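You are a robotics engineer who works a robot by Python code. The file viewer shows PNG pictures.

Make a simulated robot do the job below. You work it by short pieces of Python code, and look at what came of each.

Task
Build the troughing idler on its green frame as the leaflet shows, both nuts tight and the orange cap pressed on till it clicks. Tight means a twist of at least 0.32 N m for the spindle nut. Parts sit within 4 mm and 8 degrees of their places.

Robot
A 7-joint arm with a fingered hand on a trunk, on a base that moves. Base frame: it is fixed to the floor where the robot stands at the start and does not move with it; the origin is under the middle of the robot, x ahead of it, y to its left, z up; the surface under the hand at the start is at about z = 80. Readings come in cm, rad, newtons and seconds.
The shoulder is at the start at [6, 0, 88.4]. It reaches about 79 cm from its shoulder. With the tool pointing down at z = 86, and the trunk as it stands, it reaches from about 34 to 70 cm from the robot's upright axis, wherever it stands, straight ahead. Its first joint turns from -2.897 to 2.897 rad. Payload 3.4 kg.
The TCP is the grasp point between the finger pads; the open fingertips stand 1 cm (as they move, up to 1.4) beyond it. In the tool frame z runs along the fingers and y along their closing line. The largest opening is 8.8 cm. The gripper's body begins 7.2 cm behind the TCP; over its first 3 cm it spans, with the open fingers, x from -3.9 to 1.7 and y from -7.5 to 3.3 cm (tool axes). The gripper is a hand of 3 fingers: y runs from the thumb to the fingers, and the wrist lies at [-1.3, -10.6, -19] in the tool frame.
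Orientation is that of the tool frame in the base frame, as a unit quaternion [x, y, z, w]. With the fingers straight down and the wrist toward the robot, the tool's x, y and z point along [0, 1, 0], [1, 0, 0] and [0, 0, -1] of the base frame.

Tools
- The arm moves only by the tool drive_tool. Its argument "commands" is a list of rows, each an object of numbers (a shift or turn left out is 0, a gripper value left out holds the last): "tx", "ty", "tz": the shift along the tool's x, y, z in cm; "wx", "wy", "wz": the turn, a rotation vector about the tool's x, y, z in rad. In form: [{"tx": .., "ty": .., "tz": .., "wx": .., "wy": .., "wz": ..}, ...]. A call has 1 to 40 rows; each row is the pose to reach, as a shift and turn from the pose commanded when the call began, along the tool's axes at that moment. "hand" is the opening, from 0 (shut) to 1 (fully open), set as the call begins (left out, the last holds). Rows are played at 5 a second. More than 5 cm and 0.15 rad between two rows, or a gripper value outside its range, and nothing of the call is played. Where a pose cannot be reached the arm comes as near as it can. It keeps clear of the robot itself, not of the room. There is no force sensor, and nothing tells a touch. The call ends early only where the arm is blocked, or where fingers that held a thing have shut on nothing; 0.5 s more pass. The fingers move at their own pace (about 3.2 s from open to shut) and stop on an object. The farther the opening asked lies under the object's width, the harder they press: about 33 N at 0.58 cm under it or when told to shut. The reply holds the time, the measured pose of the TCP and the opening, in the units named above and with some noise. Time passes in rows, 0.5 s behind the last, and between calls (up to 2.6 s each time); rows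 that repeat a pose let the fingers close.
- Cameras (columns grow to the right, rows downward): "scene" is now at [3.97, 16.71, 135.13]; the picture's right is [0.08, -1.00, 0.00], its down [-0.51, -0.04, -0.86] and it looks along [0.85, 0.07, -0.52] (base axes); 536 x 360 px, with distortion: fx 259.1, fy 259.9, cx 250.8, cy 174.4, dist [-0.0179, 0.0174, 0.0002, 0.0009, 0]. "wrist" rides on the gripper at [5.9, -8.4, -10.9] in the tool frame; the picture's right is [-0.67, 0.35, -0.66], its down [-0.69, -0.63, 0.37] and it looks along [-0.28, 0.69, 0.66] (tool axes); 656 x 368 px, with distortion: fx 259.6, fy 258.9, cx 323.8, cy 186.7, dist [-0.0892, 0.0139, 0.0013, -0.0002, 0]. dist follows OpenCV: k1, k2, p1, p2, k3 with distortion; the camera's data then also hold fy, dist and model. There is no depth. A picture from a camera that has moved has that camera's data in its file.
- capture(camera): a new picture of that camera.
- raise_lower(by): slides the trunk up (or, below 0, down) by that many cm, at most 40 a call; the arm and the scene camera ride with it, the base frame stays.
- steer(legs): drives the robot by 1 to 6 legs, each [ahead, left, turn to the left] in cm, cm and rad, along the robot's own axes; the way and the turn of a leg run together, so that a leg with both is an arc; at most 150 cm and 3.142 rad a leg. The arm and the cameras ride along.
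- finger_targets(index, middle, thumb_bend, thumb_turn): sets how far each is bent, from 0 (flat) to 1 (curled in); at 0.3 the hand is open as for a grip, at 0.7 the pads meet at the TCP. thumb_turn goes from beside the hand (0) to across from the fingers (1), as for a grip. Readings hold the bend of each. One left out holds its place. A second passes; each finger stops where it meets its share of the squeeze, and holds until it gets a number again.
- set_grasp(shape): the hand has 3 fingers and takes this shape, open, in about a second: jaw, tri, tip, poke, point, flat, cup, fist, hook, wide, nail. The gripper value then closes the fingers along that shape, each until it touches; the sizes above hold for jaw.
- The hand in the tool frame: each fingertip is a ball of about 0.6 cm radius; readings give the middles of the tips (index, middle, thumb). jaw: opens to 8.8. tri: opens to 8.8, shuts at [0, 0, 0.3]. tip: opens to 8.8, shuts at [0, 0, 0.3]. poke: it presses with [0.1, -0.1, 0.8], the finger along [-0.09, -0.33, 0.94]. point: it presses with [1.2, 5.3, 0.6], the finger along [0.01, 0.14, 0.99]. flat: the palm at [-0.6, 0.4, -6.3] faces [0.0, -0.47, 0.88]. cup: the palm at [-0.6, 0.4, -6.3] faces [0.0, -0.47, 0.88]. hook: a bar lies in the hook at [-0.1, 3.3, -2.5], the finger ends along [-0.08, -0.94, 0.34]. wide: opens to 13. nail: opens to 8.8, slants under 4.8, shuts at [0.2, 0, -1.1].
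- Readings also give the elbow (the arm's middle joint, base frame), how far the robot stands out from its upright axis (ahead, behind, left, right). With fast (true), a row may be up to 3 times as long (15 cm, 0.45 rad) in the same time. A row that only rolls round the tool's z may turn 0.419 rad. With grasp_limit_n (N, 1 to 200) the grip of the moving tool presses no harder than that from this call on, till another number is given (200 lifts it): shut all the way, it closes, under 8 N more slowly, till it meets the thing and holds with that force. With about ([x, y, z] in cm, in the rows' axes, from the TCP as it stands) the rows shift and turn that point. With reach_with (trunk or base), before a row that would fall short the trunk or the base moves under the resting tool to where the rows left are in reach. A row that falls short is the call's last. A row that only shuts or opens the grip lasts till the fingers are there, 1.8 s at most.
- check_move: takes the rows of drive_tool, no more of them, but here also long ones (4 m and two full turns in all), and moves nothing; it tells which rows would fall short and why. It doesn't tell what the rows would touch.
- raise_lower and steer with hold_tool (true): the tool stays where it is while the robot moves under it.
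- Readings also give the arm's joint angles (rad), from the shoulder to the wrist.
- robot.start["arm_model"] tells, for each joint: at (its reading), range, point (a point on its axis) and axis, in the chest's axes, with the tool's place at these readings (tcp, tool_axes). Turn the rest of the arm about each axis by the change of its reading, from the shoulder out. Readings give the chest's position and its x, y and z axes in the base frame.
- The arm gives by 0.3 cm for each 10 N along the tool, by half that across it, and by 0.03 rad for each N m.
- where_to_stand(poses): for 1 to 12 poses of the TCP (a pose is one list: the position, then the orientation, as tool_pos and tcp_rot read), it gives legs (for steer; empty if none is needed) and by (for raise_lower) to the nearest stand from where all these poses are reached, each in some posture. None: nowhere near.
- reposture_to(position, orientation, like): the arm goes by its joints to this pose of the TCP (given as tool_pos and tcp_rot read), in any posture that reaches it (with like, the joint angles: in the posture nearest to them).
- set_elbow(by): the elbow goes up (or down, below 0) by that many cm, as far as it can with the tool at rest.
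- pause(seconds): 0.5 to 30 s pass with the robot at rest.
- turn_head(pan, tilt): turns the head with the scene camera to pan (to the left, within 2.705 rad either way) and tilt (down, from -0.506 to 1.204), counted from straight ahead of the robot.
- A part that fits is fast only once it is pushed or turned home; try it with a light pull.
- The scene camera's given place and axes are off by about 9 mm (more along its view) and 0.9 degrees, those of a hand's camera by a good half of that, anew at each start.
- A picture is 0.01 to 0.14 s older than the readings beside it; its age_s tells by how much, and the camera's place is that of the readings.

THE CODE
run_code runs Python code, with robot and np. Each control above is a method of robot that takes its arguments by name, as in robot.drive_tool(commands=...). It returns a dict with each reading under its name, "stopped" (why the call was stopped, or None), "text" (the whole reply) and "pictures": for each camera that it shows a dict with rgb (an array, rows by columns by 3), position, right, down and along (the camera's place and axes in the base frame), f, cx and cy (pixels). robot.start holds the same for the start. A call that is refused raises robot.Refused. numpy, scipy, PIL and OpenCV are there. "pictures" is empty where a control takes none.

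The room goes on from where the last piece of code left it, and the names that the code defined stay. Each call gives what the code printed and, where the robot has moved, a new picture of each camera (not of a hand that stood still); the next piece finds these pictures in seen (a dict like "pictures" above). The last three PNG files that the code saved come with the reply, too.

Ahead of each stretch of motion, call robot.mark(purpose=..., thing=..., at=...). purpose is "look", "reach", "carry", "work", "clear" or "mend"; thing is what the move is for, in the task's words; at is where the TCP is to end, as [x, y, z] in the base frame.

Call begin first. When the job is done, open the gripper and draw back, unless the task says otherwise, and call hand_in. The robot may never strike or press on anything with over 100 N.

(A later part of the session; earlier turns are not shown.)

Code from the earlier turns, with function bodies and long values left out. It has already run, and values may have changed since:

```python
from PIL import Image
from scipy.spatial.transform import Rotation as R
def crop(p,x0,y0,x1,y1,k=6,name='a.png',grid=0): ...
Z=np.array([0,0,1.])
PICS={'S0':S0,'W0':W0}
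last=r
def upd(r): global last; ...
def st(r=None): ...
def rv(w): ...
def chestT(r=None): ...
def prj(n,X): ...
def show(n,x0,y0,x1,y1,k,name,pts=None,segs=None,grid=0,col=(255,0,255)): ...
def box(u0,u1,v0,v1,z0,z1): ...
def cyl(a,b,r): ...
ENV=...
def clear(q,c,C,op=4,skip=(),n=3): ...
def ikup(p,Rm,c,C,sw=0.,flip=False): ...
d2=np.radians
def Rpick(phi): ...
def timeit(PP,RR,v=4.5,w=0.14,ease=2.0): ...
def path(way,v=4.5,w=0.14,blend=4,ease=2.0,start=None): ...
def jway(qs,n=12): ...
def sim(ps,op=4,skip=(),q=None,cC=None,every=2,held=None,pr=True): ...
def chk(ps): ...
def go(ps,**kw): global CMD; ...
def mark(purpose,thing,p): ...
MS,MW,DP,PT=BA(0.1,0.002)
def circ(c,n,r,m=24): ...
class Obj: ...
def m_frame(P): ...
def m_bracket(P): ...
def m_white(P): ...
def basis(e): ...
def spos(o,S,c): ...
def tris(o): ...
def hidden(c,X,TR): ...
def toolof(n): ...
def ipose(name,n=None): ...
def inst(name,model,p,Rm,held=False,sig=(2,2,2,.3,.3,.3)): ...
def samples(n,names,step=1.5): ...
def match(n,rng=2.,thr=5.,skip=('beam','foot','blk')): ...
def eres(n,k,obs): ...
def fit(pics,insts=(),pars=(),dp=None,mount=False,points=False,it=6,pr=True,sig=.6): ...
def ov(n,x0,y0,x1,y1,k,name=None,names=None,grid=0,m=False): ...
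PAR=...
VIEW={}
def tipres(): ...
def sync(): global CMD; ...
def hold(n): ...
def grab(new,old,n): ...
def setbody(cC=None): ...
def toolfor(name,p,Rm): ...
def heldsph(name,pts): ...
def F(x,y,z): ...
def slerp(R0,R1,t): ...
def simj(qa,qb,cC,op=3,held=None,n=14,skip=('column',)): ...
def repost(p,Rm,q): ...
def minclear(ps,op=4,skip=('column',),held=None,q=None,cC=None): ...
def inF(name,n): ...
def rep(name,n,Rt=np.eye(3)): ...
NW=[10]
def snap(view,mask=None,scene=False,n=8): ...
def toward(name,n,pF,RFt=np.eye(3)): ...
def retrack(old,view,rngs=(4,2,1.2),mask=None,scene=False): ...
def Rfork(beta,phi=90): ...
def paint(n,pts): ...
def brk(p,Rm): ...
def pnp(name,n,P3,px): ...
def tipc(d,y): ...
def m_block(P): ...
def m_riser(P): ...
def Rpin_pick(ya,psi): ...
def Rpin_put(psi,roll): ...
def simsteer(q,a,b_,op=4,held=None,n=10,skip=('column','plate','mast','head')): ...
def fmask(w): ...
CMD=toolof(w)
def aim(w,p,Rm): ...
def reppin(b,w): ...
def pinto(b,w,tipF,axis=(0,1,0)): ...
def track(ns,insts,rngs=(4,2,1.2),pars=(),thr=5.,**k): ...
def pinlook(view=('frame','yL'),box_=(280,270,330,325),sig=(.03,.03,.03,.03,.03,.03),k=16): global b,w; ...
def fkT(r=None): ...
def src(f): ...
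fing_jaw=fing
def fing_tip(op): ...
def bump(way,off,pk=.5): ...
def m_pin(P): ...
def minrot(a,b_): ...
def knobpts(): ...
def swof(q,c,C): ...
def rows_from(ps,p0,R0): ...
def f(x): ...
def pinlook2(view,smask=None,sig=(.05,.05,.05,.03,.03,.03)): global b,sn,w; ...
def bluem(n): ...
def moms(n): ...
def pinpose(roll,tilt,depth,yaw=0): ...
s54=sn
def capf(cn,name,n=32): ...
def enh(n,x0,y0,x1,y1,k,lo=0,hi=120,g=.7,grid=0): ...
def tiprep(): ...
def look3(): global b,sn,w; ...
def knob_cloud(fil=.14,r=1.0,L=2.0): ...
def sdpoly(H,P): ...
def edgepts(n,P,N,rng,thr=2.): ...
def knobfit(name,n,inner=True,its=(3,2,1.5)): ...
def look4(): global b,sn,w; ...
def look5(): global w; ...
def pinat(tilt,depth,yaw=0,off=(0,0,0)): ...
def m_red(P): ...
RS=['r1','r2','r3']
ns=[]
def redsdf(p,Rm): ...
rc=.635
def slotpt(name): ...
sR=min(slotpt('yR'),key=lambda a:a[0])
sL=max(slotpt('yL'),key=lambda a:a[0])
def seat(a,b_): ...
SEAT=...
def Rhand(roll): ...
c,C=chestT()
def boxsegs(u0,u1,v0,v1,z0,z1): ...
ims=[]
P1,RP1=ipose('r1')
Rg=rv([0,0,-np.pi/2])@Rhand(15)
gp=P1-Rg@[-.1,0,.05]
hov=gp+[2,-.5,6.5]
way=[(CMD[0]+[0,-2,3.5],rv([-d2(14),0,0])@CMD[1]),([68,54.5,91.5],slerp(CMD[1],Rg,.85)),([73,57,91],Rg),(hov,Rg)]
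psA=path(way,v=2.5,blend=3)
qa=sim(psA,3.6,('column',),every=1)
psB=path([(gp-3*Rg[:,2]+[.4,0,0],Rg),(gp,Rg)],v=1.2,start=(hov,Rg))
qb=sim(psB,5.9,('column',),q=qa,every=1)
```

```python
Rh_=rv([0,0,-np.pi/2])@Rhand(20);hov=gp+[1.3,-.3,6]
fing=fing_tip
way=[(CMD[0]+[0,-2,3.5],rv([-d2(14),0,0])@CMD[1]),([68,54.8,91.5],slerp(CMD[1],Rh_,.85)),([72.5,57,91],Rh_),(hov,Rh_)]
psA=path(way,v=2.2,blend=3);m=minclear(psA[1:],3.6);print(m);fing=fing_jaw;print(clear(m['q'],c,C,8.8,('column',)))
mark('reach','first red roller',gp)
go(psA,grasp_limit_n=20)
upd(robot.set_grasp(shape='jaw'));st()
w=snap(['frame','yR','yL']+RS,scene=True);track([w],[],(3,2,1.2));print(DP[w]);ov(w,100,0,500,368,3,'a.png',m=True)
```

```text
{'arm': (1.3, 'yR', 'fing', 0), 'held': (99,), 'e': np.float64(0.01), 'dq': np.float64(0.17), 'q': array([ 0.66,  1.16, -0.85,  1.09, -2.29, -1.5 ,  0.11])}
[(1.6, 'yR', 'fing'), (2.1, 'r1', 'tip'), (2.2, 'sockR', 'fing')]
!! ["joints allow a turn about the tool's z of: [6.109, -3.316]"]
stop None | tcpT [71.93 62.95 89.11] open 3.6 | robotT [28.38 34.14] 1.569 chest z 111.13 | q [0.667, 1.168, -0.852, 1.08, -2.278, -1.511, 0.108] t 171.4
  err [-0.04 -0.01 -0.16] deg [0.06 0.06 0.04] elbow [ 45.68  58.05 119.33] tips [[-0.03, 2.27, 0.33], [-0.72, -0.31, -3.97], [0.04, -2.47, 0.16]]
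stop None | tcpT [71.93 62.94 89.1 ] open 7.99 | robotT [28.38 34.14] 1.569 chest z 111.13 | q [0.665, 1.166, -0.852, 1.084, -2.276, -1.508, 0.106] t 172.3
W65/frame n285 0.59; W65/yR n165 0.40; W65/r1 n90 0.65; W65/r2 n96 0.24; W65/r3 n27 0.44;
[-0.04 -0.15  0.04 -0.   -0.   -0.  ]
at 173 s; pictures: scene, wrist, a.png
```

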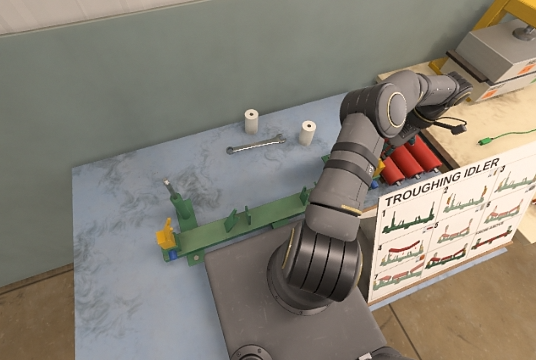

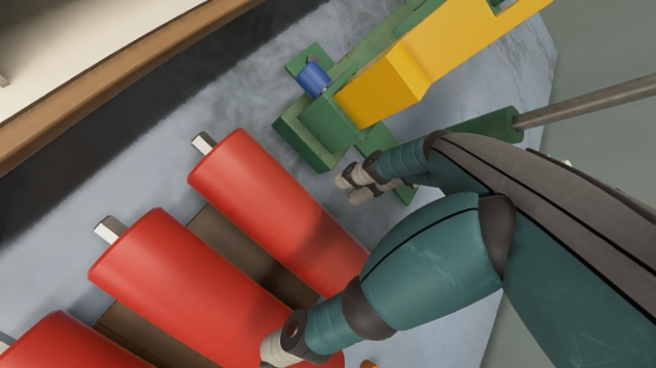

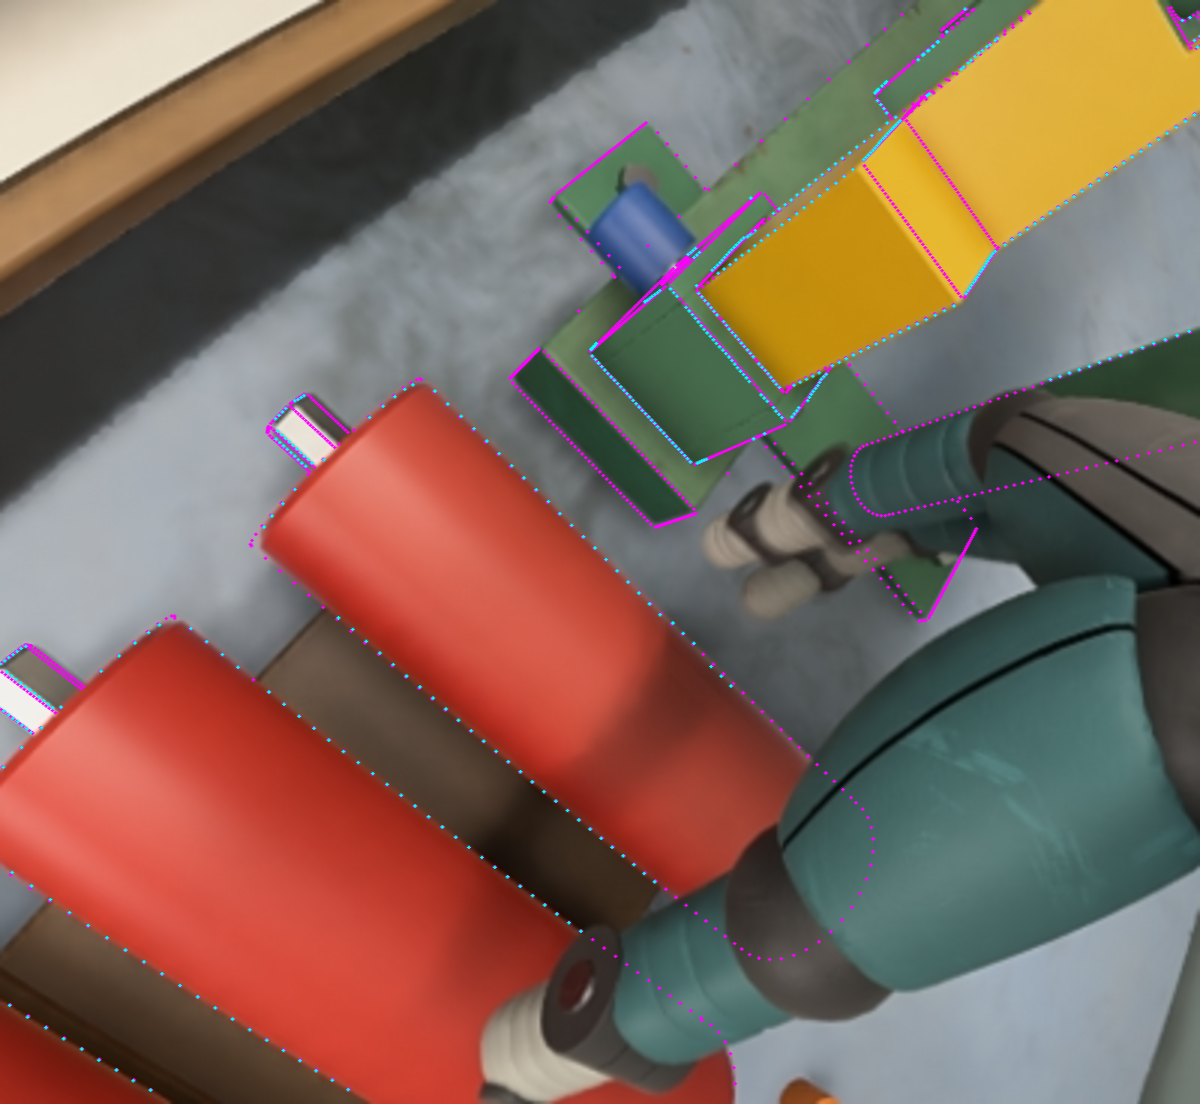

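```python
w65=w;inst('yR2','bracket',*ipose('yR'),False,sig=(.1,.1,.1,.02,.02,.02));VIEW[w]=['frame','yR2']+RS
for k_ in RS: inst(k_,'red',*ipose(k_),False,sig=(1,1,.5,.01,.15,.02))
capf('wrist',w,16)
track(ns+[w],RS+['yR2'],(3,2,1.2,1.2),pars=('rd_L','rd_r','rd_A','rd_af'));print(DP[w])
Image.fromarray(np.vstack([np.hstack([crop(PICS[w],*bx,12,None),ov(w,*bx,12,m=True)]) for bx in ((180,120,250,165),(85,200,155,250))])).save('a.png')
```

```text
S54/frame n164 0.12; S54/yL n44 0.12; S54/yR n36 0.33; S54/r1 n40 0.47; S54/r2 n29 0.38; S54/r3 n50 0.28; S4/frame n217 0.17; S4/wh1 n55 0.20; S4/wh2 n48 0.28; S4/r1 n43 0.16; S4/r2 n42 0.21; S4/r3 n42 0.52; S0/frame n243 0.13; S0/wh1 n48 0.22; S0/wh2 n41 0.14; S0/r1 n43 0.16; S0/r2 n17 0.17; S0/r3 n8 0.20; W31/frame n711 0.15; W31/yR n109 0.26; W31/r1 n85 0.41; W31/r2 n48 0.24; W31/r3 n63 0.21; W9/frame n409 0.16; W9/y1b n411 0.21; W9/r1 n54 0.32; W9/r2 n26 0.14; W9/r3 n19 0.22; W12/frame n565 0.20; W12/r1 n42 0.18; W12/r2 n28 0.10; W12/r3 n26 1.43; S20/frame n272 0.16; S20/r1 n56 0.25; S20/r2 n61 0.11; S20/r3 n35 0.12; W35/frame n530 0.18; W35/yR n114 0.23; W35/r1 n65 0.32; W35/r2 n26 0.12; W35/r3 n33 0.13; W65/frame n288 0.32; W65/yR2 n225 0.14; W65/r1 n123 0.17; W65/r2 n97 0.16; W65/r3 n29 0.19;
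r1 [70.67 63.39 83.23] rot [-0.23 -1.43 -0.41] sd [0.01 0.01 0.01 0.11 1.08 0.07]
r2 [77.65 63.39 83.28] rot [ 0.02 -2.7  -0.16] sd [0.02 0.02 0.02 0.17 1.16 0.09]
r3 [84.63 63.38 83.31] rot [ 0.26 -0.41  0.43] sd [0.03 0.02 0.03 0.2  1.52 0.19]
yR2 [61.94 59.71 83.3 ] rot [-0.05  0.81  0.42] sd [0.05 0.02 0.02 0.11 0.27 0.16]
rd_L 15.762(0.03), rd_r 2.500(0.00), rd_A 18.624(0.03), rd_af 1.097(0.01)
S54/frame n166 0.12; S54/yL n44 0.13; S54/yR n35 0.30; S54/r1 n40 0.45; S54/r2 n42 0.17; S54/r3 n62 0.32; S4/frame n215 0.17; S4/wh1 n55 0.19; S4/wh2 n48 0.29; S4/r1 n45 0.17; S4/r2 n43 0.21; S4/r3 n42 0.49; S0/frame n243 0.13; S0/wh1 n48 0.22; S0/wh2 n41 0.14; S0/r1 n43 0.16; S0/r2 n17 0.17; S0/r3 n8 0.21; W31/frame n712 0.15; W31/yR n110 0.26; W31/r1 n83 0.42; W31/r2 n48 0.24; W31/r3 n64 0.22; W9/frame n409 0.16; W9/y1b n411 0.21; W9/r1 n58 0.34; W9/r2 n27 0.15; W9/r3 n19 0.21; W12/frame n565 0.20; W12/r1 n39 0.17; W12/r2 n28 0.13; W12/r3 n28 0.97; S20/frame n272 0.16; S20/r1 n56 0.25; S20/r2 n61 0.11; S20/r3 n35 0.11; W35/frame n530 0.18; W35/yR n114 0.23; W35/r1 n66 0.32; W35/r2 n26 0.12; W35/r3 n32 0.13; W65/frame n287 0.33; W65/yR2 n224 0.14; W65/r1 n123 0.19; W65/r2 n98 0.17; W65/r3 n29 0.18;
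r1 [70.67 63.39 83.23] rot [-0.23 -1.51 -0.41] sd [0.01 0.01 0.01 0.11 1.07 0.07]
r2 [77.65 63.39 83.28] rot [ 0.04 -2.66 -0.16] sd [0.02 0.02 0.02 0.17 1.16 0.09]
r3 [84.63 63.38 83.3 ] rot [ 0.29 -0.43  0.49] sd [0.03 0.02 0.03 0.2  1.52 0.19]
yR2 [61.94 59.71 83.3 ] rot [-0.07  0.81  0.44] sd [0.05 0.02 0.02 0.11 0.27 0.16]
rd_L 15.760(0.03), rd_r 2.500(0.00), rd_A 18.624(0.03), rd_af 1.098(0.01)
[-0.08 -0.1   0.02 -0.   -0.   -0.  ]
at 173 s; pictures: a.png
```

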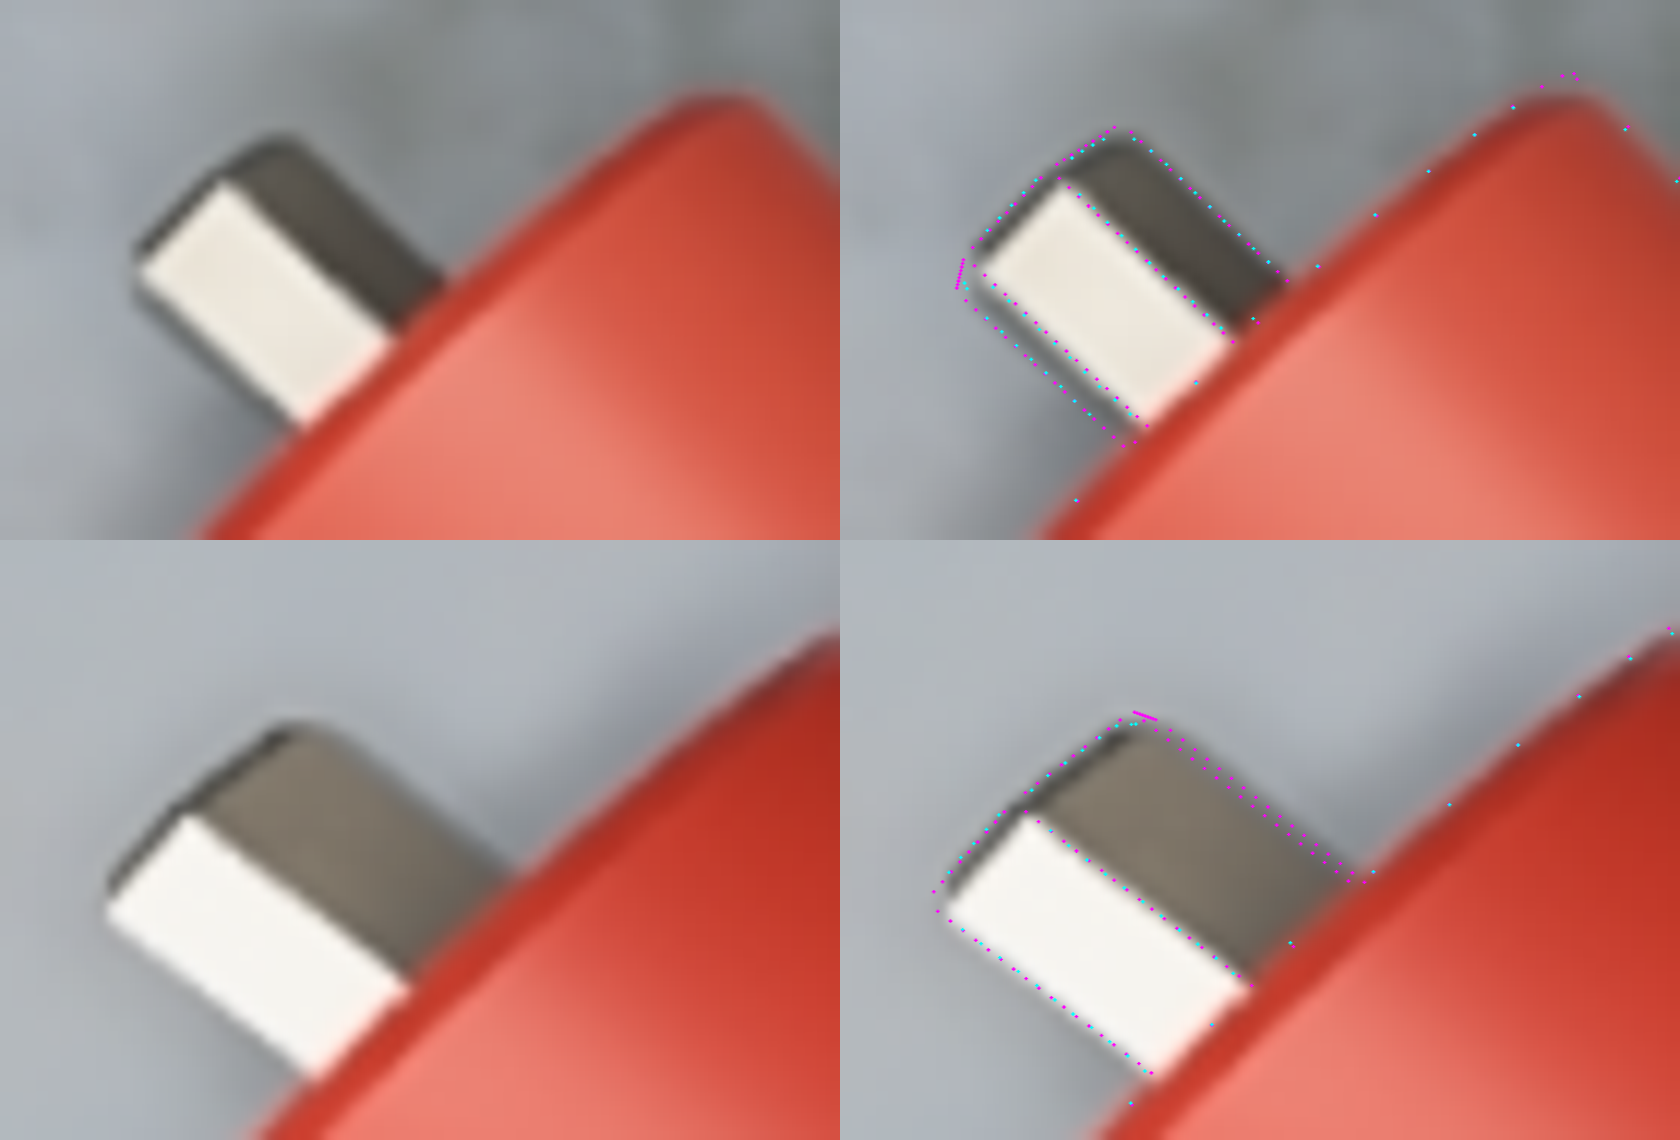

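```python
P1,RP1=ipose('r1');gp=P1-Rg@[-.1,0,.05];tg=aim(w,gp,Rg)
psB=path([(tg[0]-3*Rg[:,2]+[.3,0,0],tg[1]),tg],v=.9,ease=2);print(len(psB),minclear(psB,5.9))
go(psB,hand=.67)
w=snap(['frame','yR2','r1','r2','pinR']);track([w],[],(3,2,1.2));pt,Rt=toolof(w);print('roller in tool',Rt.T@(P1-pt));ov(w,100,0,500,368,3,'a.png',m=True)
```

```text
8 {'arm': (0.3, 'cradle', 'tip', 7), 'held': (99,), 'e': np.float64(0.01), 'dq': np.float64(0.02), 'q': array([ 0.72,  1.3 , -0.79,  1.  , -2.24, -1.51,  0.12])}
!! ["joints allow a turn about the tool's z of: [5.934, -3.316]"]
stop None | tcpT [70.78 63.42 83.25] open 5.94 | robotT [28.38 34.14] 1.569 chest z 111.13 | q [0.721, 1.312, -0.787, 0.984, -2.231, -1.508, 0.122] t 174.5
  err [ 0.11 -0.05 -0.12] deg [0.14 0.08 0.05] elbow [ 47.65  58.23 115.58] tips [[0.46, 3.48, 0.46], [-0.93, 3.64, 0.3], [0.03, -3.6, 0.31]]
W66/frame n285 0.34; W66/yR2 n95 0.37; W66/r1 n116 0.27; W66/r2 n56 0.71; W66/pinR n59 0.54;
roller in tool [-0.1   0.02 -0.03]
at 175 s; pictures: scene, wrist, a.png
```

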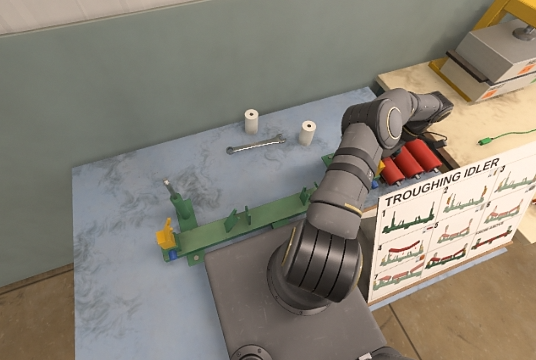

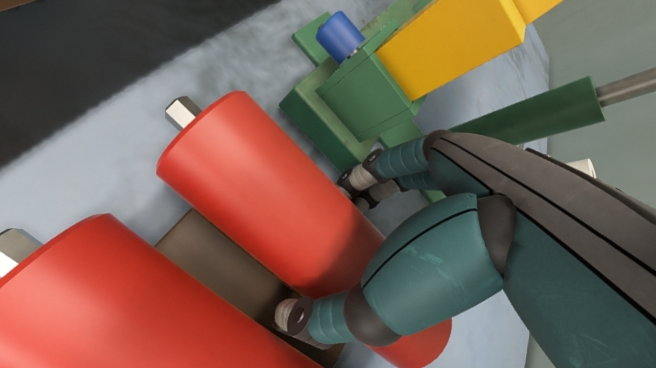

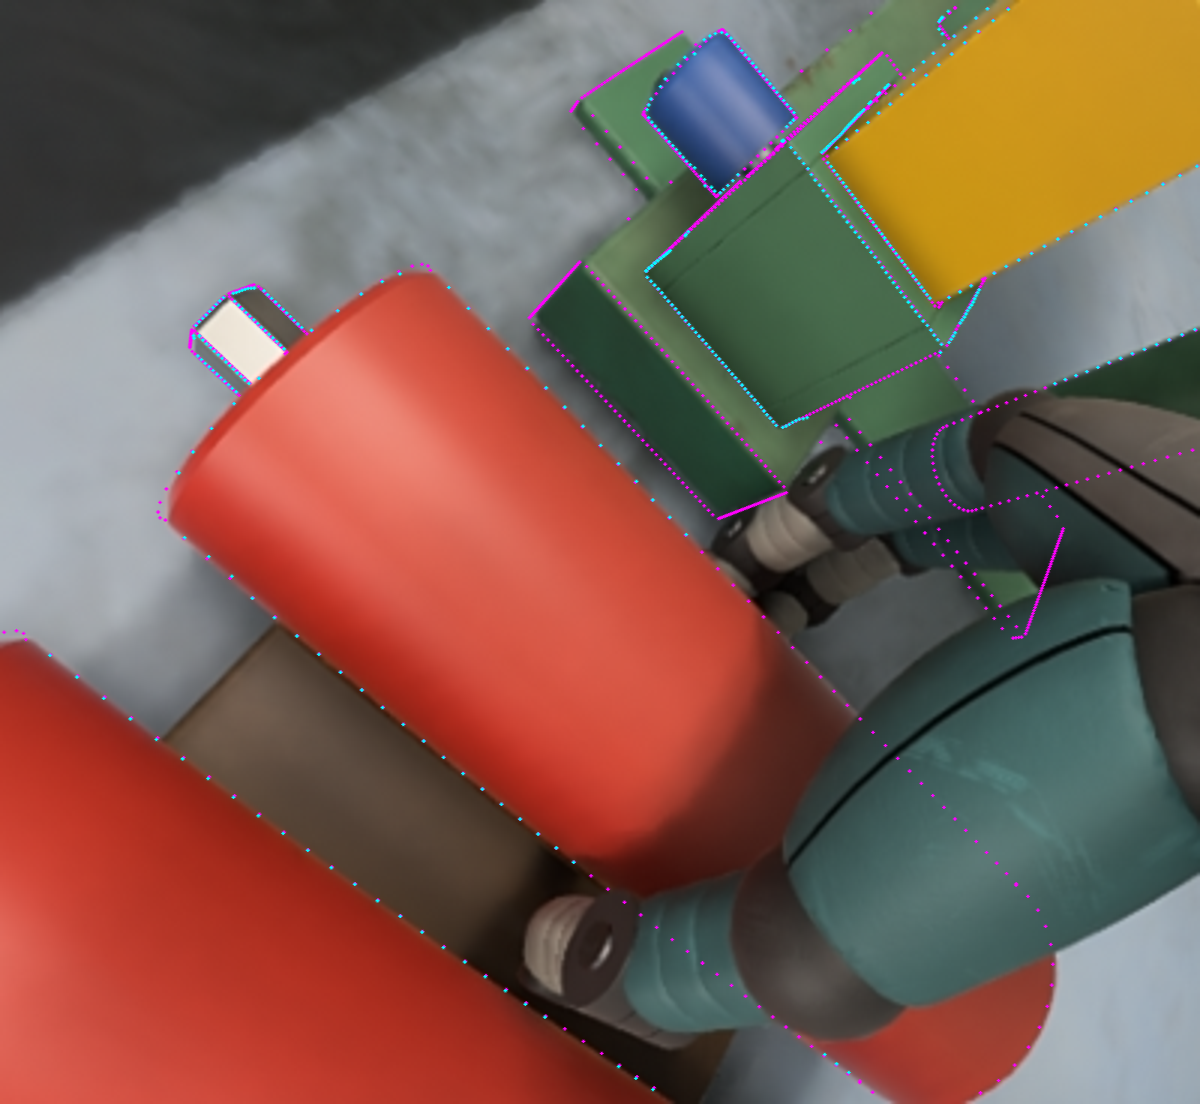

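```python
grab('r1_a','r1',w);b='r1_a'
REDS=[[x_,0,0,2.6] for x_ in np.linspace(-6,6,9)]+[[sg*7.4,2*np.cos(a),2*np.sin(a),.6] for sg in(-1,1) for a in np.arange(8)*np.pi/4]+[[sg*8.8,0,0,.62] for sg in(-1,1)]
HRD=heldsph(b,REDS);ENV.pop('r1',None)
def carry_way(name,key,p0,yaw0,hz=4.0):
    ps_,Rs_=SEAT[key];ph,Rh=ipose(name);cur=CMD[1]@Rh
    flip=rv([0,0,np.pi]) if (Rh[0,0]<0) else np.eye(3)
    Ry=lambda a,t=0:rv([0,0,d2(a)])@slerp(np.eye(3),Rs_,t)@flip
    return Ry,ps_+Rs_[:,2]*hz
for key in 'RL':
    Ry,ph_=carry_way(b,key,P1,-90)
    W_=[(P1+[0,0,7],Ry(-90)),([70,62,99],Ry(-55)),([62,60,103],Ry(-10,.1 if key=='R' else 0))]+([([51,59.7,101],Ry(0,.8))] if key=='R' else [([45,61,102],Ry(0,0)),([22,61,100],Ry(0,.8))])+[(ph_,Ry(0,1))]
    psC=path([toolfor(b,p,Rm) for p,Rm in W_],v=3.5,blend=5);print(key,len(psC));qe=sim(psC,5,('column',),held=HRD,every=2);print(swof(qe,c,C));chk(psC)
```

```text
Traceback (most recent call last):
  File "code151", line 10, in <module>
    Ry,ph_=carry_way(b,key,P1,-90)
           ~~~~~~~~~^^^^^^^^^^^^^^
  File "code151", line 5, in carry_way
    ps_,Rs_=SEAT[key];ph,Rh=ipose(name);cur=CMD[1]@Rh
    ^^^^^^^
ValueError: too many values to unpack (expected 2)
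at 175 s; pictures: none, as the robot has not moved
```

```python
sR=min(slotpt('yR2'),key=lambda a:a[0]);SEAT['R']=seat(F(PAR['fw_x'],0,PAR['fw_z']),sR);print(SEAT['R'])
def carry_way(name,key,hz=4.0):
    ps_,Rs_,_=SEAT[key];ph,Rh=ipose(name)
    flip=rv([0,0,np.pi]) if (Rh[0,0]<0) else np.eye(3)
    Ry=lambda a,t=0:rv([0,0,d2(a)])@slerp(np.eye(3),Rs_,t)@flip
    return Ry,ps_+Rs_[:,2]*hz
for key in 'RL':
    Ry,ph_=carry_way(b,key)
    W_=[(P1+[0,0,7],Ry(-90)),([70,62,99],Ry(-55)),([62,60,103],Ry(-10,.1 if key=='R' else 0))]+([([51,59.7,101],Ry(0,.8))] if key=='R' else [([45,61,102],Ry(0,0)),([22,61,100],Ry(0,.8))])+[(ph_,Ry(0,1))]
    psC=path([toolfor(b,p,Rm) for p,Rm in W_],v=3.5,blend=5);print(key,len(psC));qe=sim(psC,5,('column',),held=HRD,every=2);print(swof(qe,c,C));chk(psC)
```

```text
(array([51.81, 59.72, 92.8 ]), array([[ 0.91,  0.  , -0.42],
       [-0.  ,  1.  ,  0.  ],
       [ 0.42, -0.  ,  0.91]]), np.float64(17.161280317968618))
R 17
0 [70.68 63.43 85.06] [ 0.71  1.27 -0.8   1.   -2.24 -1.54  0.12] e0.0 dq0.04 [(1.1, 'sockR', 'fing'), (1.4, 'r2', 'tip')] (0.9, 'cradle')
2 [70.57 63.04 91.76] [ 0.69  1.15 -0.84  1.01 -2.33 -1.68  0.03] e0.0 dq0.08 [(1.8, 'yR', 'fing'), (2.5, 'leaf', 'upper')] (4.6, 'yR')
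4 [70.3  62.43 95.77] [ 0.65  1.07 -0.87  1.02 -2.46 -1.73 -0.21] e0.0 dq0.12 [(3.3, 'leaf', 'upper'), (4.0, 'yR', 'tip')] (5.0, 'yR')
6 [69.4  61.81 99.03] [ 0.57  0.97 -0.9   1.11 -2.59 -1.72 -0.46] e0.0 dq0.13 [(4.5, 'leaf', 'upper'), (5.4, 'yR', 'fing')] (5.3, 'spR')
8 [ 66.84  61.15 100.6 ] [ 0.4   0.83 -0.94  1.34 -2.74 -1.6  -0.69] e0.0 dq0.12 [(4.7, 'yR', 'fing'), (6.4, 'leaf', 'upper')] (2.1, 'spR')
10 [ 64.09  60.49 101.98] [ 0.2   0.7  -1.04  1.55 -2.86 -1.48 -0.89] e0.0 dq0.12 [(3.7, 'yR', 'tip'), (7.6, 'leaf', 'upper')] (1.5, 'yR')
12 [ 59.07  59.94 102.39] [-0.3   0.68 -1.42  1.89 -2.86 -1.28 -1.06] e0.0 dq0.31 [(3.0, 'yR', 'tip'), (4.6, 'spR', 'tip')] (1.9, 'yR')
14 [ 52.65  59.77 100.51] [-0.85  0.76 -1.67  2.24 -2.85 -1.07 -0.93] e0.0 dq0.25 [(5.1, 'yR', 'tip'), (5.8, 'spR', 'tip')] (1.9, 'yR')
16 [50.21 59.75 96.44] [-0.98  0.87 -1.57  2.38 -2.77 -0.91 -0.8 ] e0.0 dq0.07 [(4.7, 'forkR', 'tip'), (7.2, 'yR', 'tip')] (0.1, 'forkR')
(np.float64(0.8822195516241886), array([ 14.13,  54.34, 127.94]))
every row is in reach
L 27
0 [70.68 63.43 85.06] [ 0.71  1.27 -0.8   1.   -2.24 -1.54  0.12] e0.0 dq0.04 [(1.1, 'sockR', 'fing'), (1.4, 'r2', 'tip')] (0.9, 'cradle')
2 [70.57 63.04 91.74] [ 0.69  1.15 -0.84  1.01 -2.33 -1.68  0.03] e0.0 dq0.08 [(1.8, 'yR', 'fing'), (2.5, 'leaf', 'upper')] (4.6, 'yR')
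4 [70.3  62.43 95.77] [ 0.65  1.07 -0.87  1.02 -2.46 -1.73 -0.21] e0.0 dq0.12 [(3.3, 'leaf', 'upper'), (4.0, 'yR', 'tip')] (5.0, 'yR')
6 [69.4  61.81 99.01] [ 0.57  0.98 -0.9   1.11 -2.59 -1.73 -0.46] e0.0 dq0.13 [(4.4, 'leaf', 'upper'), (5.4, 'yR', 'fing')] (5.3, 'spR')
8 [ 66.85  61.16 100.59] [ 0.42  0.84 -0.94  1.32 -2.74 -1.62 -0.7 ] e0.0 dq0.11 [(4.7, 'yR', 'fing'), (6.3, 'leaf', 'upper')] (2.1, 'spR')
10 [ 64.11  60.49 101.97] [ 0.24  0.7  -1.01  1.52 -2.86 -1.5  -0.9 ] e0.0 dq0.11 [(3.7, 'yR', 'tip'), (7.5, 'leaf', 'upper')] (1.6, 'yR')
12 [ 58.79  60.22 102.75] [-0.15  0.65 -1.3   1.79 -2.86 -1.41 -1.1 ] e0.0 dq0.22 [(3.3, 'yR', 'tip'), (4.3, 'spR', 'tip')] (2.2, 'yR')
14 [ 52.05  60.61 102.39] [-0.56  0.6  -1.53  2.01 -2.86 -1.37 -1.06] e0.0 dq0.20 [(5.4, 'spR', 'tip'), (6.6, 'yR', 'tip')] (1.9, 'yR')
16 [ 45.31  60.94 101.96] [-0.95  0.6  -1.72  2.17 -2.84 -1.38 -0.99] e0.0 dq0.18 [(7.7, 'leaf', 'sh'), (9.5, 'forkR', 'tip')] (5.5, 'yR')
18 [ 38.58  61.03 101.4 ] [-1.22  0.62 -1.82  2.27 -2.75 -1.47 -0.93] e0.0 dq0.12 [(7.4, 'plate', 'tip'), (7.7, 'leaf', 'sh')] (7.3, 'forkR')
20 [ 31.84  61.03 100.81] [-1.42  0.66 -1.86  2.34 -2.62 -1.55 -0.86] e0.0 dq0.10 [(6.8, 'plate', 'fing'), (7.0, 'mast', 'upper')] (6.2, 'forkR')
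22 [ 25.11  61.   100.15] [-1.59  0.68 -1.85  2.38 -2.45 -1.61 -0.77] e0.0 dq0.09 [(5.2, 'mast', 'upper2'), (6.2, 'plate', 'fing')] (6.7, 'forkL')
24 [18.63 60.48 98.36] [-1.72  0.69 -1.76  2.42 -2.25 -1.6  -0.68] e0.0 dq0.10 [(3.5, 'mast', 'upper2'), (4.6, 'plate', 'fing')] (2.5, 'forkL')
26 [14.04 59.77 96.32] [-1.78  0.7  -1.64  2.44 -2.09 -1.55 -0.63] e0.0 dq0.05 [(2.7, 'mast', 'upper2'), (2.9, 'plate', 'fing')] (0.0, 'forkL')
(np.float64(0.7061699254050828), array([ 11.9 ,  40.33, 131.32]))
every row is in reach
at 175 s; pictures: scene, wrist
```

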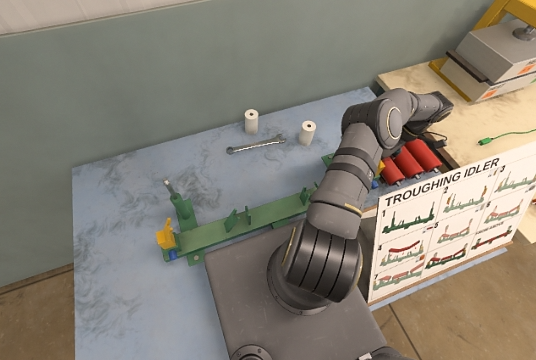

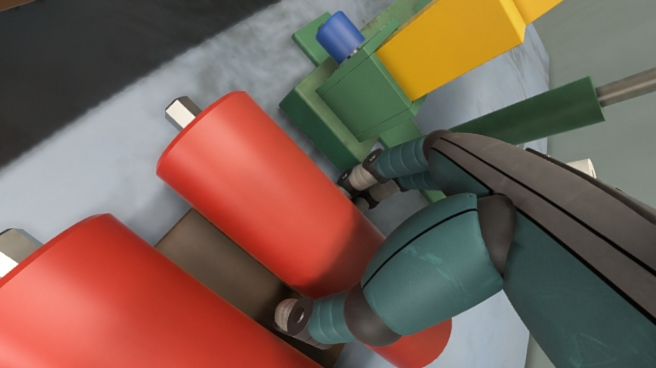

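```python
go(hold(1),hand=0,grasp_limit_n=20)
mark('carry','first red roller',SEAT['R'][0])
go(path([(CMD[0]+[0,0,7],CMD[1])],v=2,ease=2.5))
def redlook(view,bx=(100,0,500,368),k=3,scene=False):
    global b,w
    old=b;b=old.split('_')[0]+'_%d'%(NW[0]+1);inst(b,'red',*ipose(old),True,sig=(.3,.3,.3,.15,.1,.1))
    w=snap([b]+list(view),None,scene=scene,n=12);track([w],[b],(6,3,2,1.2),thr=4);ph,Rh=ipose(b);print('in hand',ph,np.degrees(R.from_matrix(Rh@ipose(old)[1].T).as_rotvec()),DP[w]);ov(w,*bx,k,'a.png',m=True)
redlook(['frame','yR2','r2','r3'])
```

```text
!! ["joints allow a turn about the tool's z of: [5.934, -3.316]"]
stop None | tcpT [70.8  63.43 83.2 ] open 4.05 | robotT [28.38 34.14] 1.569 chest z 111.13 | q [0.721, 1.312, -0.787, 0.984, -2.231, -1.506, 0.12] t 176.4
  err [ 0.13 -0.05 -0.17] deg [ 0.19 -0.07  0.16] elbow [ 47.65  58.23 115.58] tips [[0.55, 2.81, 0.37], [-1.01, 2.76, 0.33], [0.0, -2.85, 0.25]]
!! ["joints allow a turn about the tool's z of: [5.934, -3.316]"]
stop None | tcpT [70.53 63.51 90.29] open 3.97 | robotT [28.38 34.14] 1.569 chest z 111.08 | q [0.682, 1.168, -0.843, 1.031, -2.274, -1.618, 0.133] t 178.1
  err [-0.14  0.04 -0.08] deg [ 0.2  -0.07  0.06] elbow [ 46.24  57.8  119.17] tips [[0.39, 2.75, 0.39], [-1.01, 2.76, 0.33], [0.0, -2.85, 0.25]]
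W67/r1_67 n116 0.34; W67/frame n305 0.34; W67/yR2 n242 0.15; W67/r2 n93 0.15; W67/r3 n5 0.52;
r1_67 [-0.18 -0.11 -0.21] rot [-2.09 -0.45  1.34] sd [0.01 0.02 0.03 0.68 0.21 0.13]
in hand [-0.18 -0.11 -0.21] [-2.09 -0.45  1.34] [ 0.1   0.02 -0.02 -0.   -0.   -0.  ]
at 178 s; pictures: scene, wrist, a.png
```

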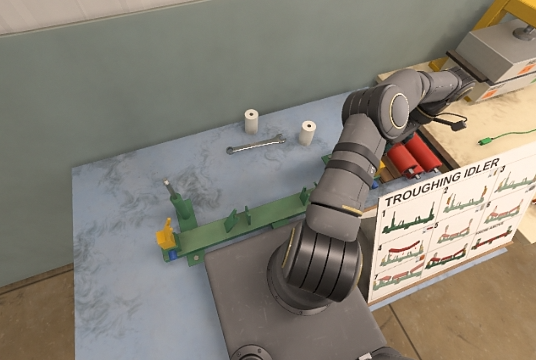

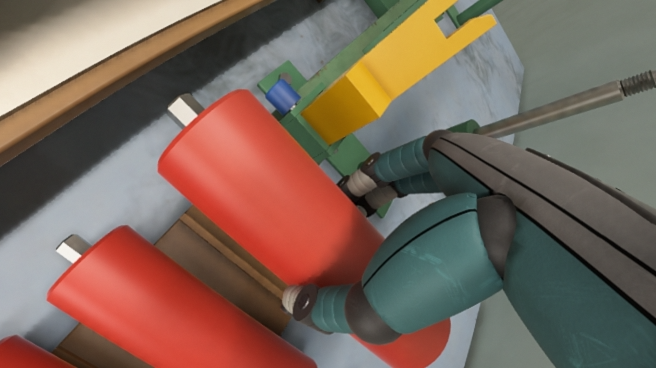

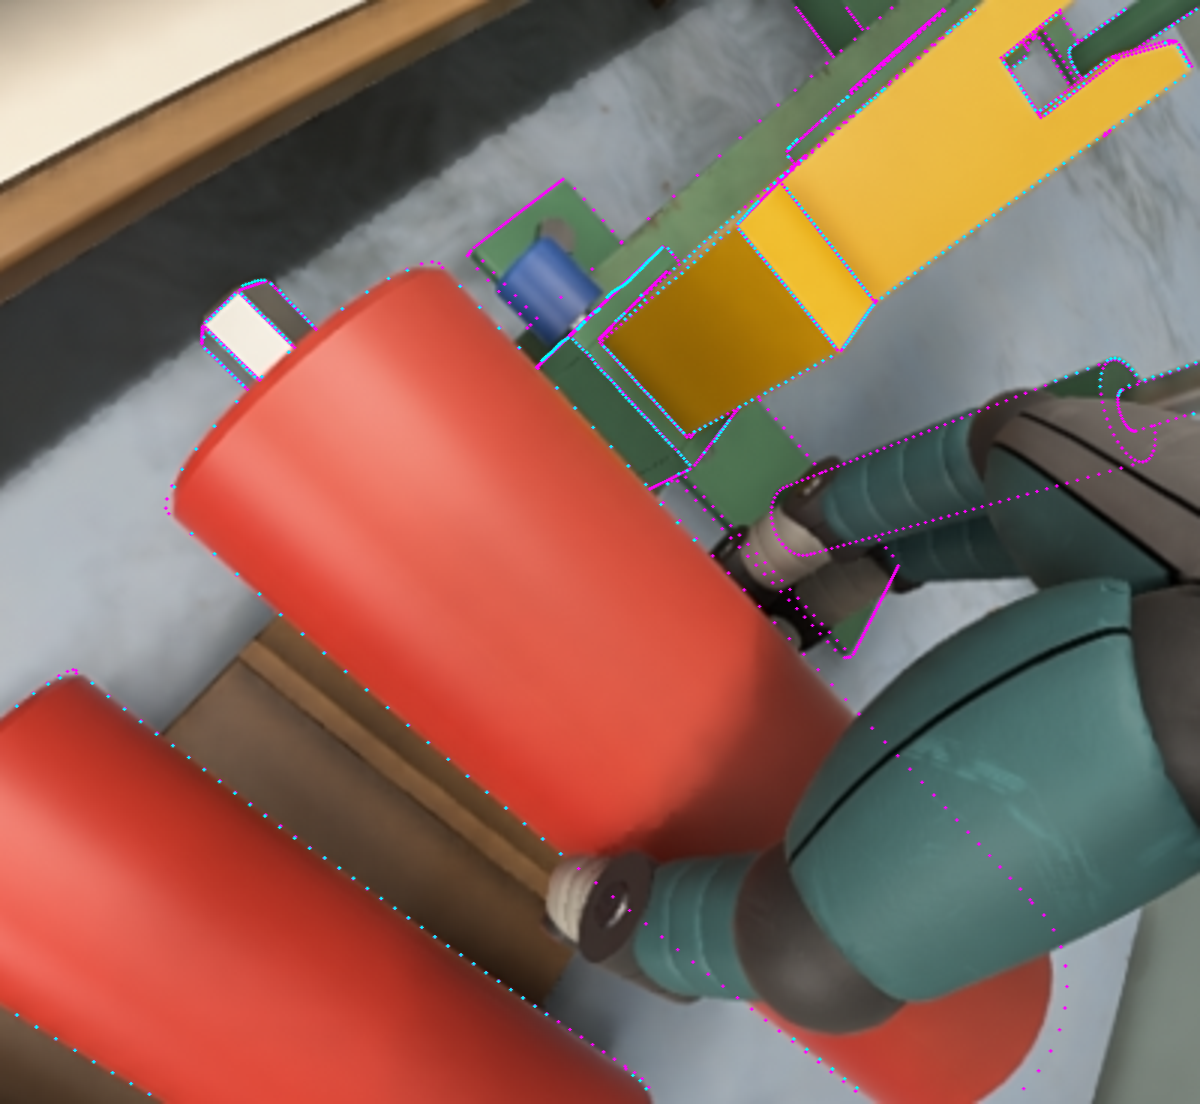

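```python
cs=list(match.__code__.co_consts);i=[k for k,a in enumerate(cs) if isinstance(a,tuple) and len(a)==10][0]
cs[i]=((424,128),(445,127),(530,144),(600,177),(656,212),(656,368),(552,368),(502,292),(450,317),(400,336),(378,343),(355,330),(343,295),(355,275),(385,225),(440,192),(425,175))
match.__code__=match.__code__.replace(co_consts=tuple(cs))
track([w],[b],(6,3,2,1.2),thr=4);ov(w,100,0,500,368,3,'a.png',m=True)
HRD=heldsph(b,REDS);Ry,ph_=carry_way(b,'R',5)
W_=[([70.5,61.5,99],Ry(-60)),([62,59.7,104],Ry(-12,.1)),([52,59.7,102],Ry(0,.8)),(ph_,Ry(0,1))]
psC=path([toolfor(b,p,Rm) for p,Rm in W_],v=3,blend=5,ease=2.5)
qa=np.array(last['joint angles']);print(swof(qa,c,C))
for sw in (1.0,1.1):
    q_=ikup(*CMD,c,C,sw,True)[0];print(sw,swof(q_,c,C));qe=sim(psC,5,('column',),held=HRD,every=2,q=q_);print(swof(qe,c,C))
```

```text
W67/r1_67 n114 0.29; W67/frame n304 0.34; W67/yR2 n242 0.15; W67/r2 n93 0.15; W67/r3 n5 0.52;
r1_67 [-0.14 -0.03 -0.07] rot [-2.03  0.69  0.69] sd [0.01 0.01 0.01 0.66 0.1  0.09]
(np.float64(0.7576520494902229), array([ 46.45,  58.03, 119.25]))
1.0 (np.float64(1.0004947262841806), array([ 45.66,  59.55, 117.23]))
0 [70.66 63.27 91.2 ] [ 0.6   1.26 -1.09  1.04 -2.09 -1.72  0.02] e0.0 dq0.05 [(1.7, 'yR', 'fing'), (3.2, 'leaf', 'upper')] (4.7, 'yR')
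2 [70.61 62.35 94.95] [ 0.57  1.19 -1.13  1.06 -2.2  -1.77 -0.22] e0.0 dq0.13 [(3.7, 'leaf', 'upper'), (3.7, 'yR', 'fing')] (5.1, 'yR')
4 [70.09 61.42 98.64] [ 0.5   1.11 -1.18  1.12 -2.32 -1.79 -0.49] e0.0 dq0.14 [(4.5, 'leaf', 'upper'), (5.6, 'yR', 'fing')] (6.0, 'yR')
6 [ 67.8   60.82 100.56] [ 0.34  1.01 -1.23  1.31 -2.45 -1.7  -0.76] e0.0 dq0.13 [(5.0, 'yR', 'fing'), (6.3, 'leaf', 'upper')] (3.4, 'spR')
8 [ 65.16  60.28 102.13] [ 0.16  0.9  -1.3   1.5  -2.58 -1.59 -0.98] e0.0 dq0.11 [(4.4, 'yR', 'tip'), (7.5, 'leaf', 'upper')] (2.0, 'yR')
10 [ 61.96  59.79 103.43] [-0.09  0.78 -1.4   1.72 -2.71 -1.43 -1.16] e0.0 dq0.15 [(4.0, 'yR', 'tip'), (6.8, 'spR', 'tip')] (2.8, 'yR')
12 [ 56.43  59.68 102.81] [-0.59  0.73 -1.64  2.06 -2.8  -1.19 -1.11] e0.0 dq0.25 [(4.0, 'yR', 'tip'), (4.4, 'spR', 'tip')] (2.8, 'yR')
14 [ 51.48  59.7  100.24] [-0.97  0.86 -1.75  2.33 -2.76 -1.02 -1.  ] e0.0 dq0.16 [(5.9, 'yR', 'tip'), (6.7, 'spR', 'tip')] (2.4, 'yR')
16 [49.84 59.72 97.31] [-1.04  0.92 -1.66  2.41 -2.69 -0.93 -0.91] e0.0 dq0.04 [(5.3, 'forkR', 'tip'), (7.3, 'yR', 'tip')] (1.0, 'forkR')
(np.float64(0.9386052775256187), array([ 12.8 ,  53.79, 127.16]))
1.1 (np.float64(1.1005102900693273), array([ 45.41,  60.04, 116.27]))
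0 [70.66 63.27 91.2 ] [ 0.57  1.3  -1.18  1.04 -2.   -1.77 -0.  ] e0.0 dq0.05 [(1.7, 'yR', 'fing'), (3.4, 'leaf', 'upper')] (4.7, 'yR')
2 [70.61 62.35 94.95] [ 0.54  1.24 -1.23  1.06 -2.11 -1.82 -0.25] e0.0 dq0.14 [(3.7, 'yR', 'fing'), (3.8, 'leaf', 'upper')] (5.1, 'yR')
4 [70.09 61.42 98.64] [ 0.48  1.17 -1.28  1.12 -2.23 -1.83 -0.53] e0.0 dq0.14 [(4.6, 'leaf', 'upper'), (5.6, 'yR', 'fing')] (6.0, 'yR')
6 [ 67.8   60.82 100.56] [ 0.32  1.09 -1.34  1.31 -2.36 -1.75 -0.81] e0.0 dq0.14 [(5.0, 'yR', 'fing'), (6.3, 'leaf', 'upper')] (3.4, 'spR')
8 [ 65.16  60.28 102.13] [ 0.13  1.01 -1.41  1.5  -2.48 -1.64 -1.06] e0.0 dq0.12 [(4.4, 'yR', 'tip'), (7.6, 'leaf', 'upper')] (2.0, 'yR')
10 [ 61.96  59.79 103.43] [-0.11  0.92 -1.51  1.72 -2.58 -1.49 -1.26] e0.0 dq0.15 [(4.0, 'yR', 'tip'), (6.8, 'spR', 'tip')] (2.8, 'yR')
12 [ 56.43  59.68 102.81] [-0.56  0.92 -1.71  2.06 -2.63 -1.26 -1.26] e0.0 dq0.23 [(4.0, 'yR', 'tip'), (4.4, 'spR', 'tip')] (2.8, 'yR')
14 [ 51.48  59.7  100.24] [-0.93  1.05 -1.77  2.33 -2.57 -1.1  -1.17] e0.0 dq0.16 [(5.9, 'yR', 'tip'), (6.7, 'spR', 'tip')] (2.4, 'yR')
16 [49.84 59.72 97.31] [-1.02  1.12 -1.68  2.41 -2.49 -1.02 -1.09] e0.0 dq0.03 [(5.3, 'forkR', 'tip'), (7.3, 'yR', 'tip')] (1.0, 'forkR')
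(np.float64(1.1400351636640178), array([ 10.82,  55.57, 122.91]))
at 178 s; pictures: a.png
```

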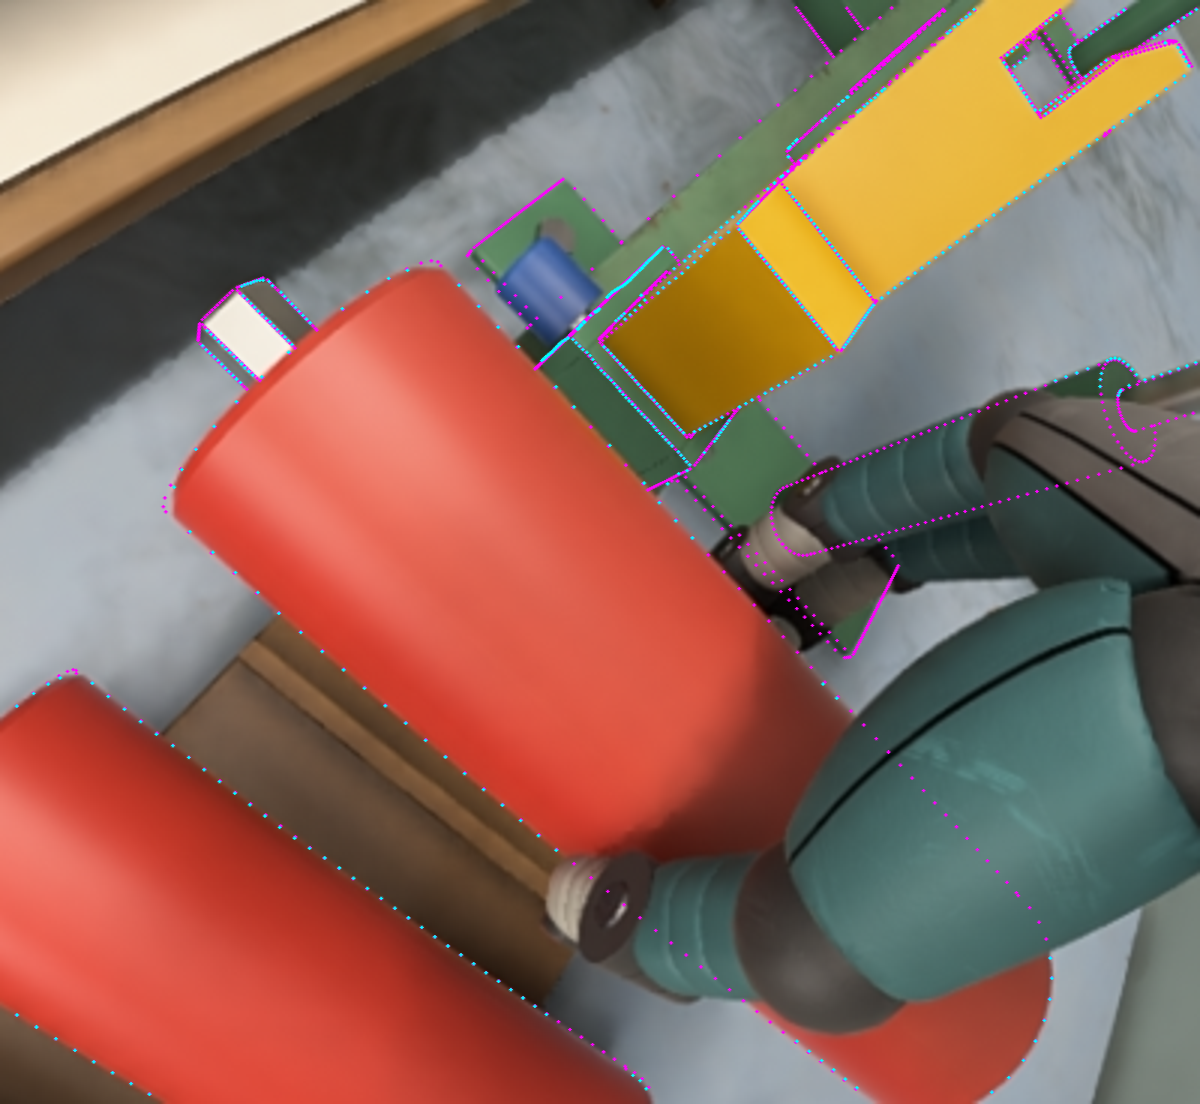

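```python
upd(robot.set_elbow(by=-3.0));st();print(swof(np.array(last['joint angles']),c,C))
m=minclear(psC,5,held=HRD);print(m)
assert m['arm'][0]>1 and m['e']<.05
go(psC)
redlook(['frame','yR2','yL'],(0,0,656,368),2,scene=True)
def seatrep(key):
    ps_,Rs_,_=SEAT[key];p,Rm=ipose(b,w);fl=rv([0,0,np.pi]) if (Rs_.T@Rm)[0,0]<0 else np.eye(3);a=(Rm@fl)[:,0]
    print('centre',Rs_.T@(p-ps_),'rot',np.degrees(R.from_matrix(Rs_.T@Rm@fl).as_rotvec()),'stubs',Rs_.T@(p-8.5*a-ps_),Rs_.T@(p+8.5*a-ps_))
def seatto(key,h,off=(0,0)):
    ps_,Rs_,_=SEAT[key];p,Rm=ipose(b,w);fl=rv([0,0,np.pi]) if (Rs_.T@Rm)[0,0]<0 else np.eye(3);D=Rs_@fl@Rm.T
    return ps_+Rs_@[off[0],off[1],h]+D@(CMD[0]-p),D@CMD[1]
seatrep('R')
```

```text
stop None | tcpT [70.51 63.54 90.29] open 4.0 | robotT [28.38 34.14] 1.569 chest z 111.12 | q [0.586, 1.309, -1.141, 1.031, -2.0, -1.738, 0.056] t 179.2
(np.float64(1.0723492623354278), array([ 45.51,  59.89, 116.5 ]))
{'arm': (1.7, 'yR', 'fing', 0), 'held': (1.0, 'forkR', 16), 'e': np.float64(0.01), 'dq': np.float64(0.23), 'q': array([-1.02,  1.07, -1.67,  2.41, -2.54, -1.  , -1.05])}
!! ["joints allow a turn about the tool's z of: [2.443, -0.524]"]
stop None | tcpT [49.75 59.67 97.06] open 3.98 | robotT [28.38 34.14] 1.569 chest z 111.22 | q [-0.99, 1.215, -1.684, 2.41, -2.389, -1.07, -1.175] t 183.8
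  err [-0.09 -0.05 -0.25] deg [ 0.19 -0.    0.02] elbow [ 10.13  56.77 120.58] tips [[0.34, 2.66, 0.34], [-1.01, 2.76, 0.33], [-0.21, -2.83, 0.16]]
W68/r1_68 n112 0.26; W68/frame n276 0.24; W68/yR2 n90 0.33;
r1_68 [-0.22 -0.01 -0.09] rot [-1.05  0.08 -1.55] sd [0.01 0.01 0.01 0.63 0.12 0.09]
in hand [-0.22 -0.01 -0.09] [-1.05  0.08 -1.55] [ 0.02 -0.04  0.13 -0.   -0.    0.  ]
centre [-0.06 -0.24  4.95] rot [-1.05 -0.42  1.58] stubs [-8.56 -0.47  4.89] [ 8.44 -0.    5.01]
at 184 s; pictures: scene, wrist, a.png
```

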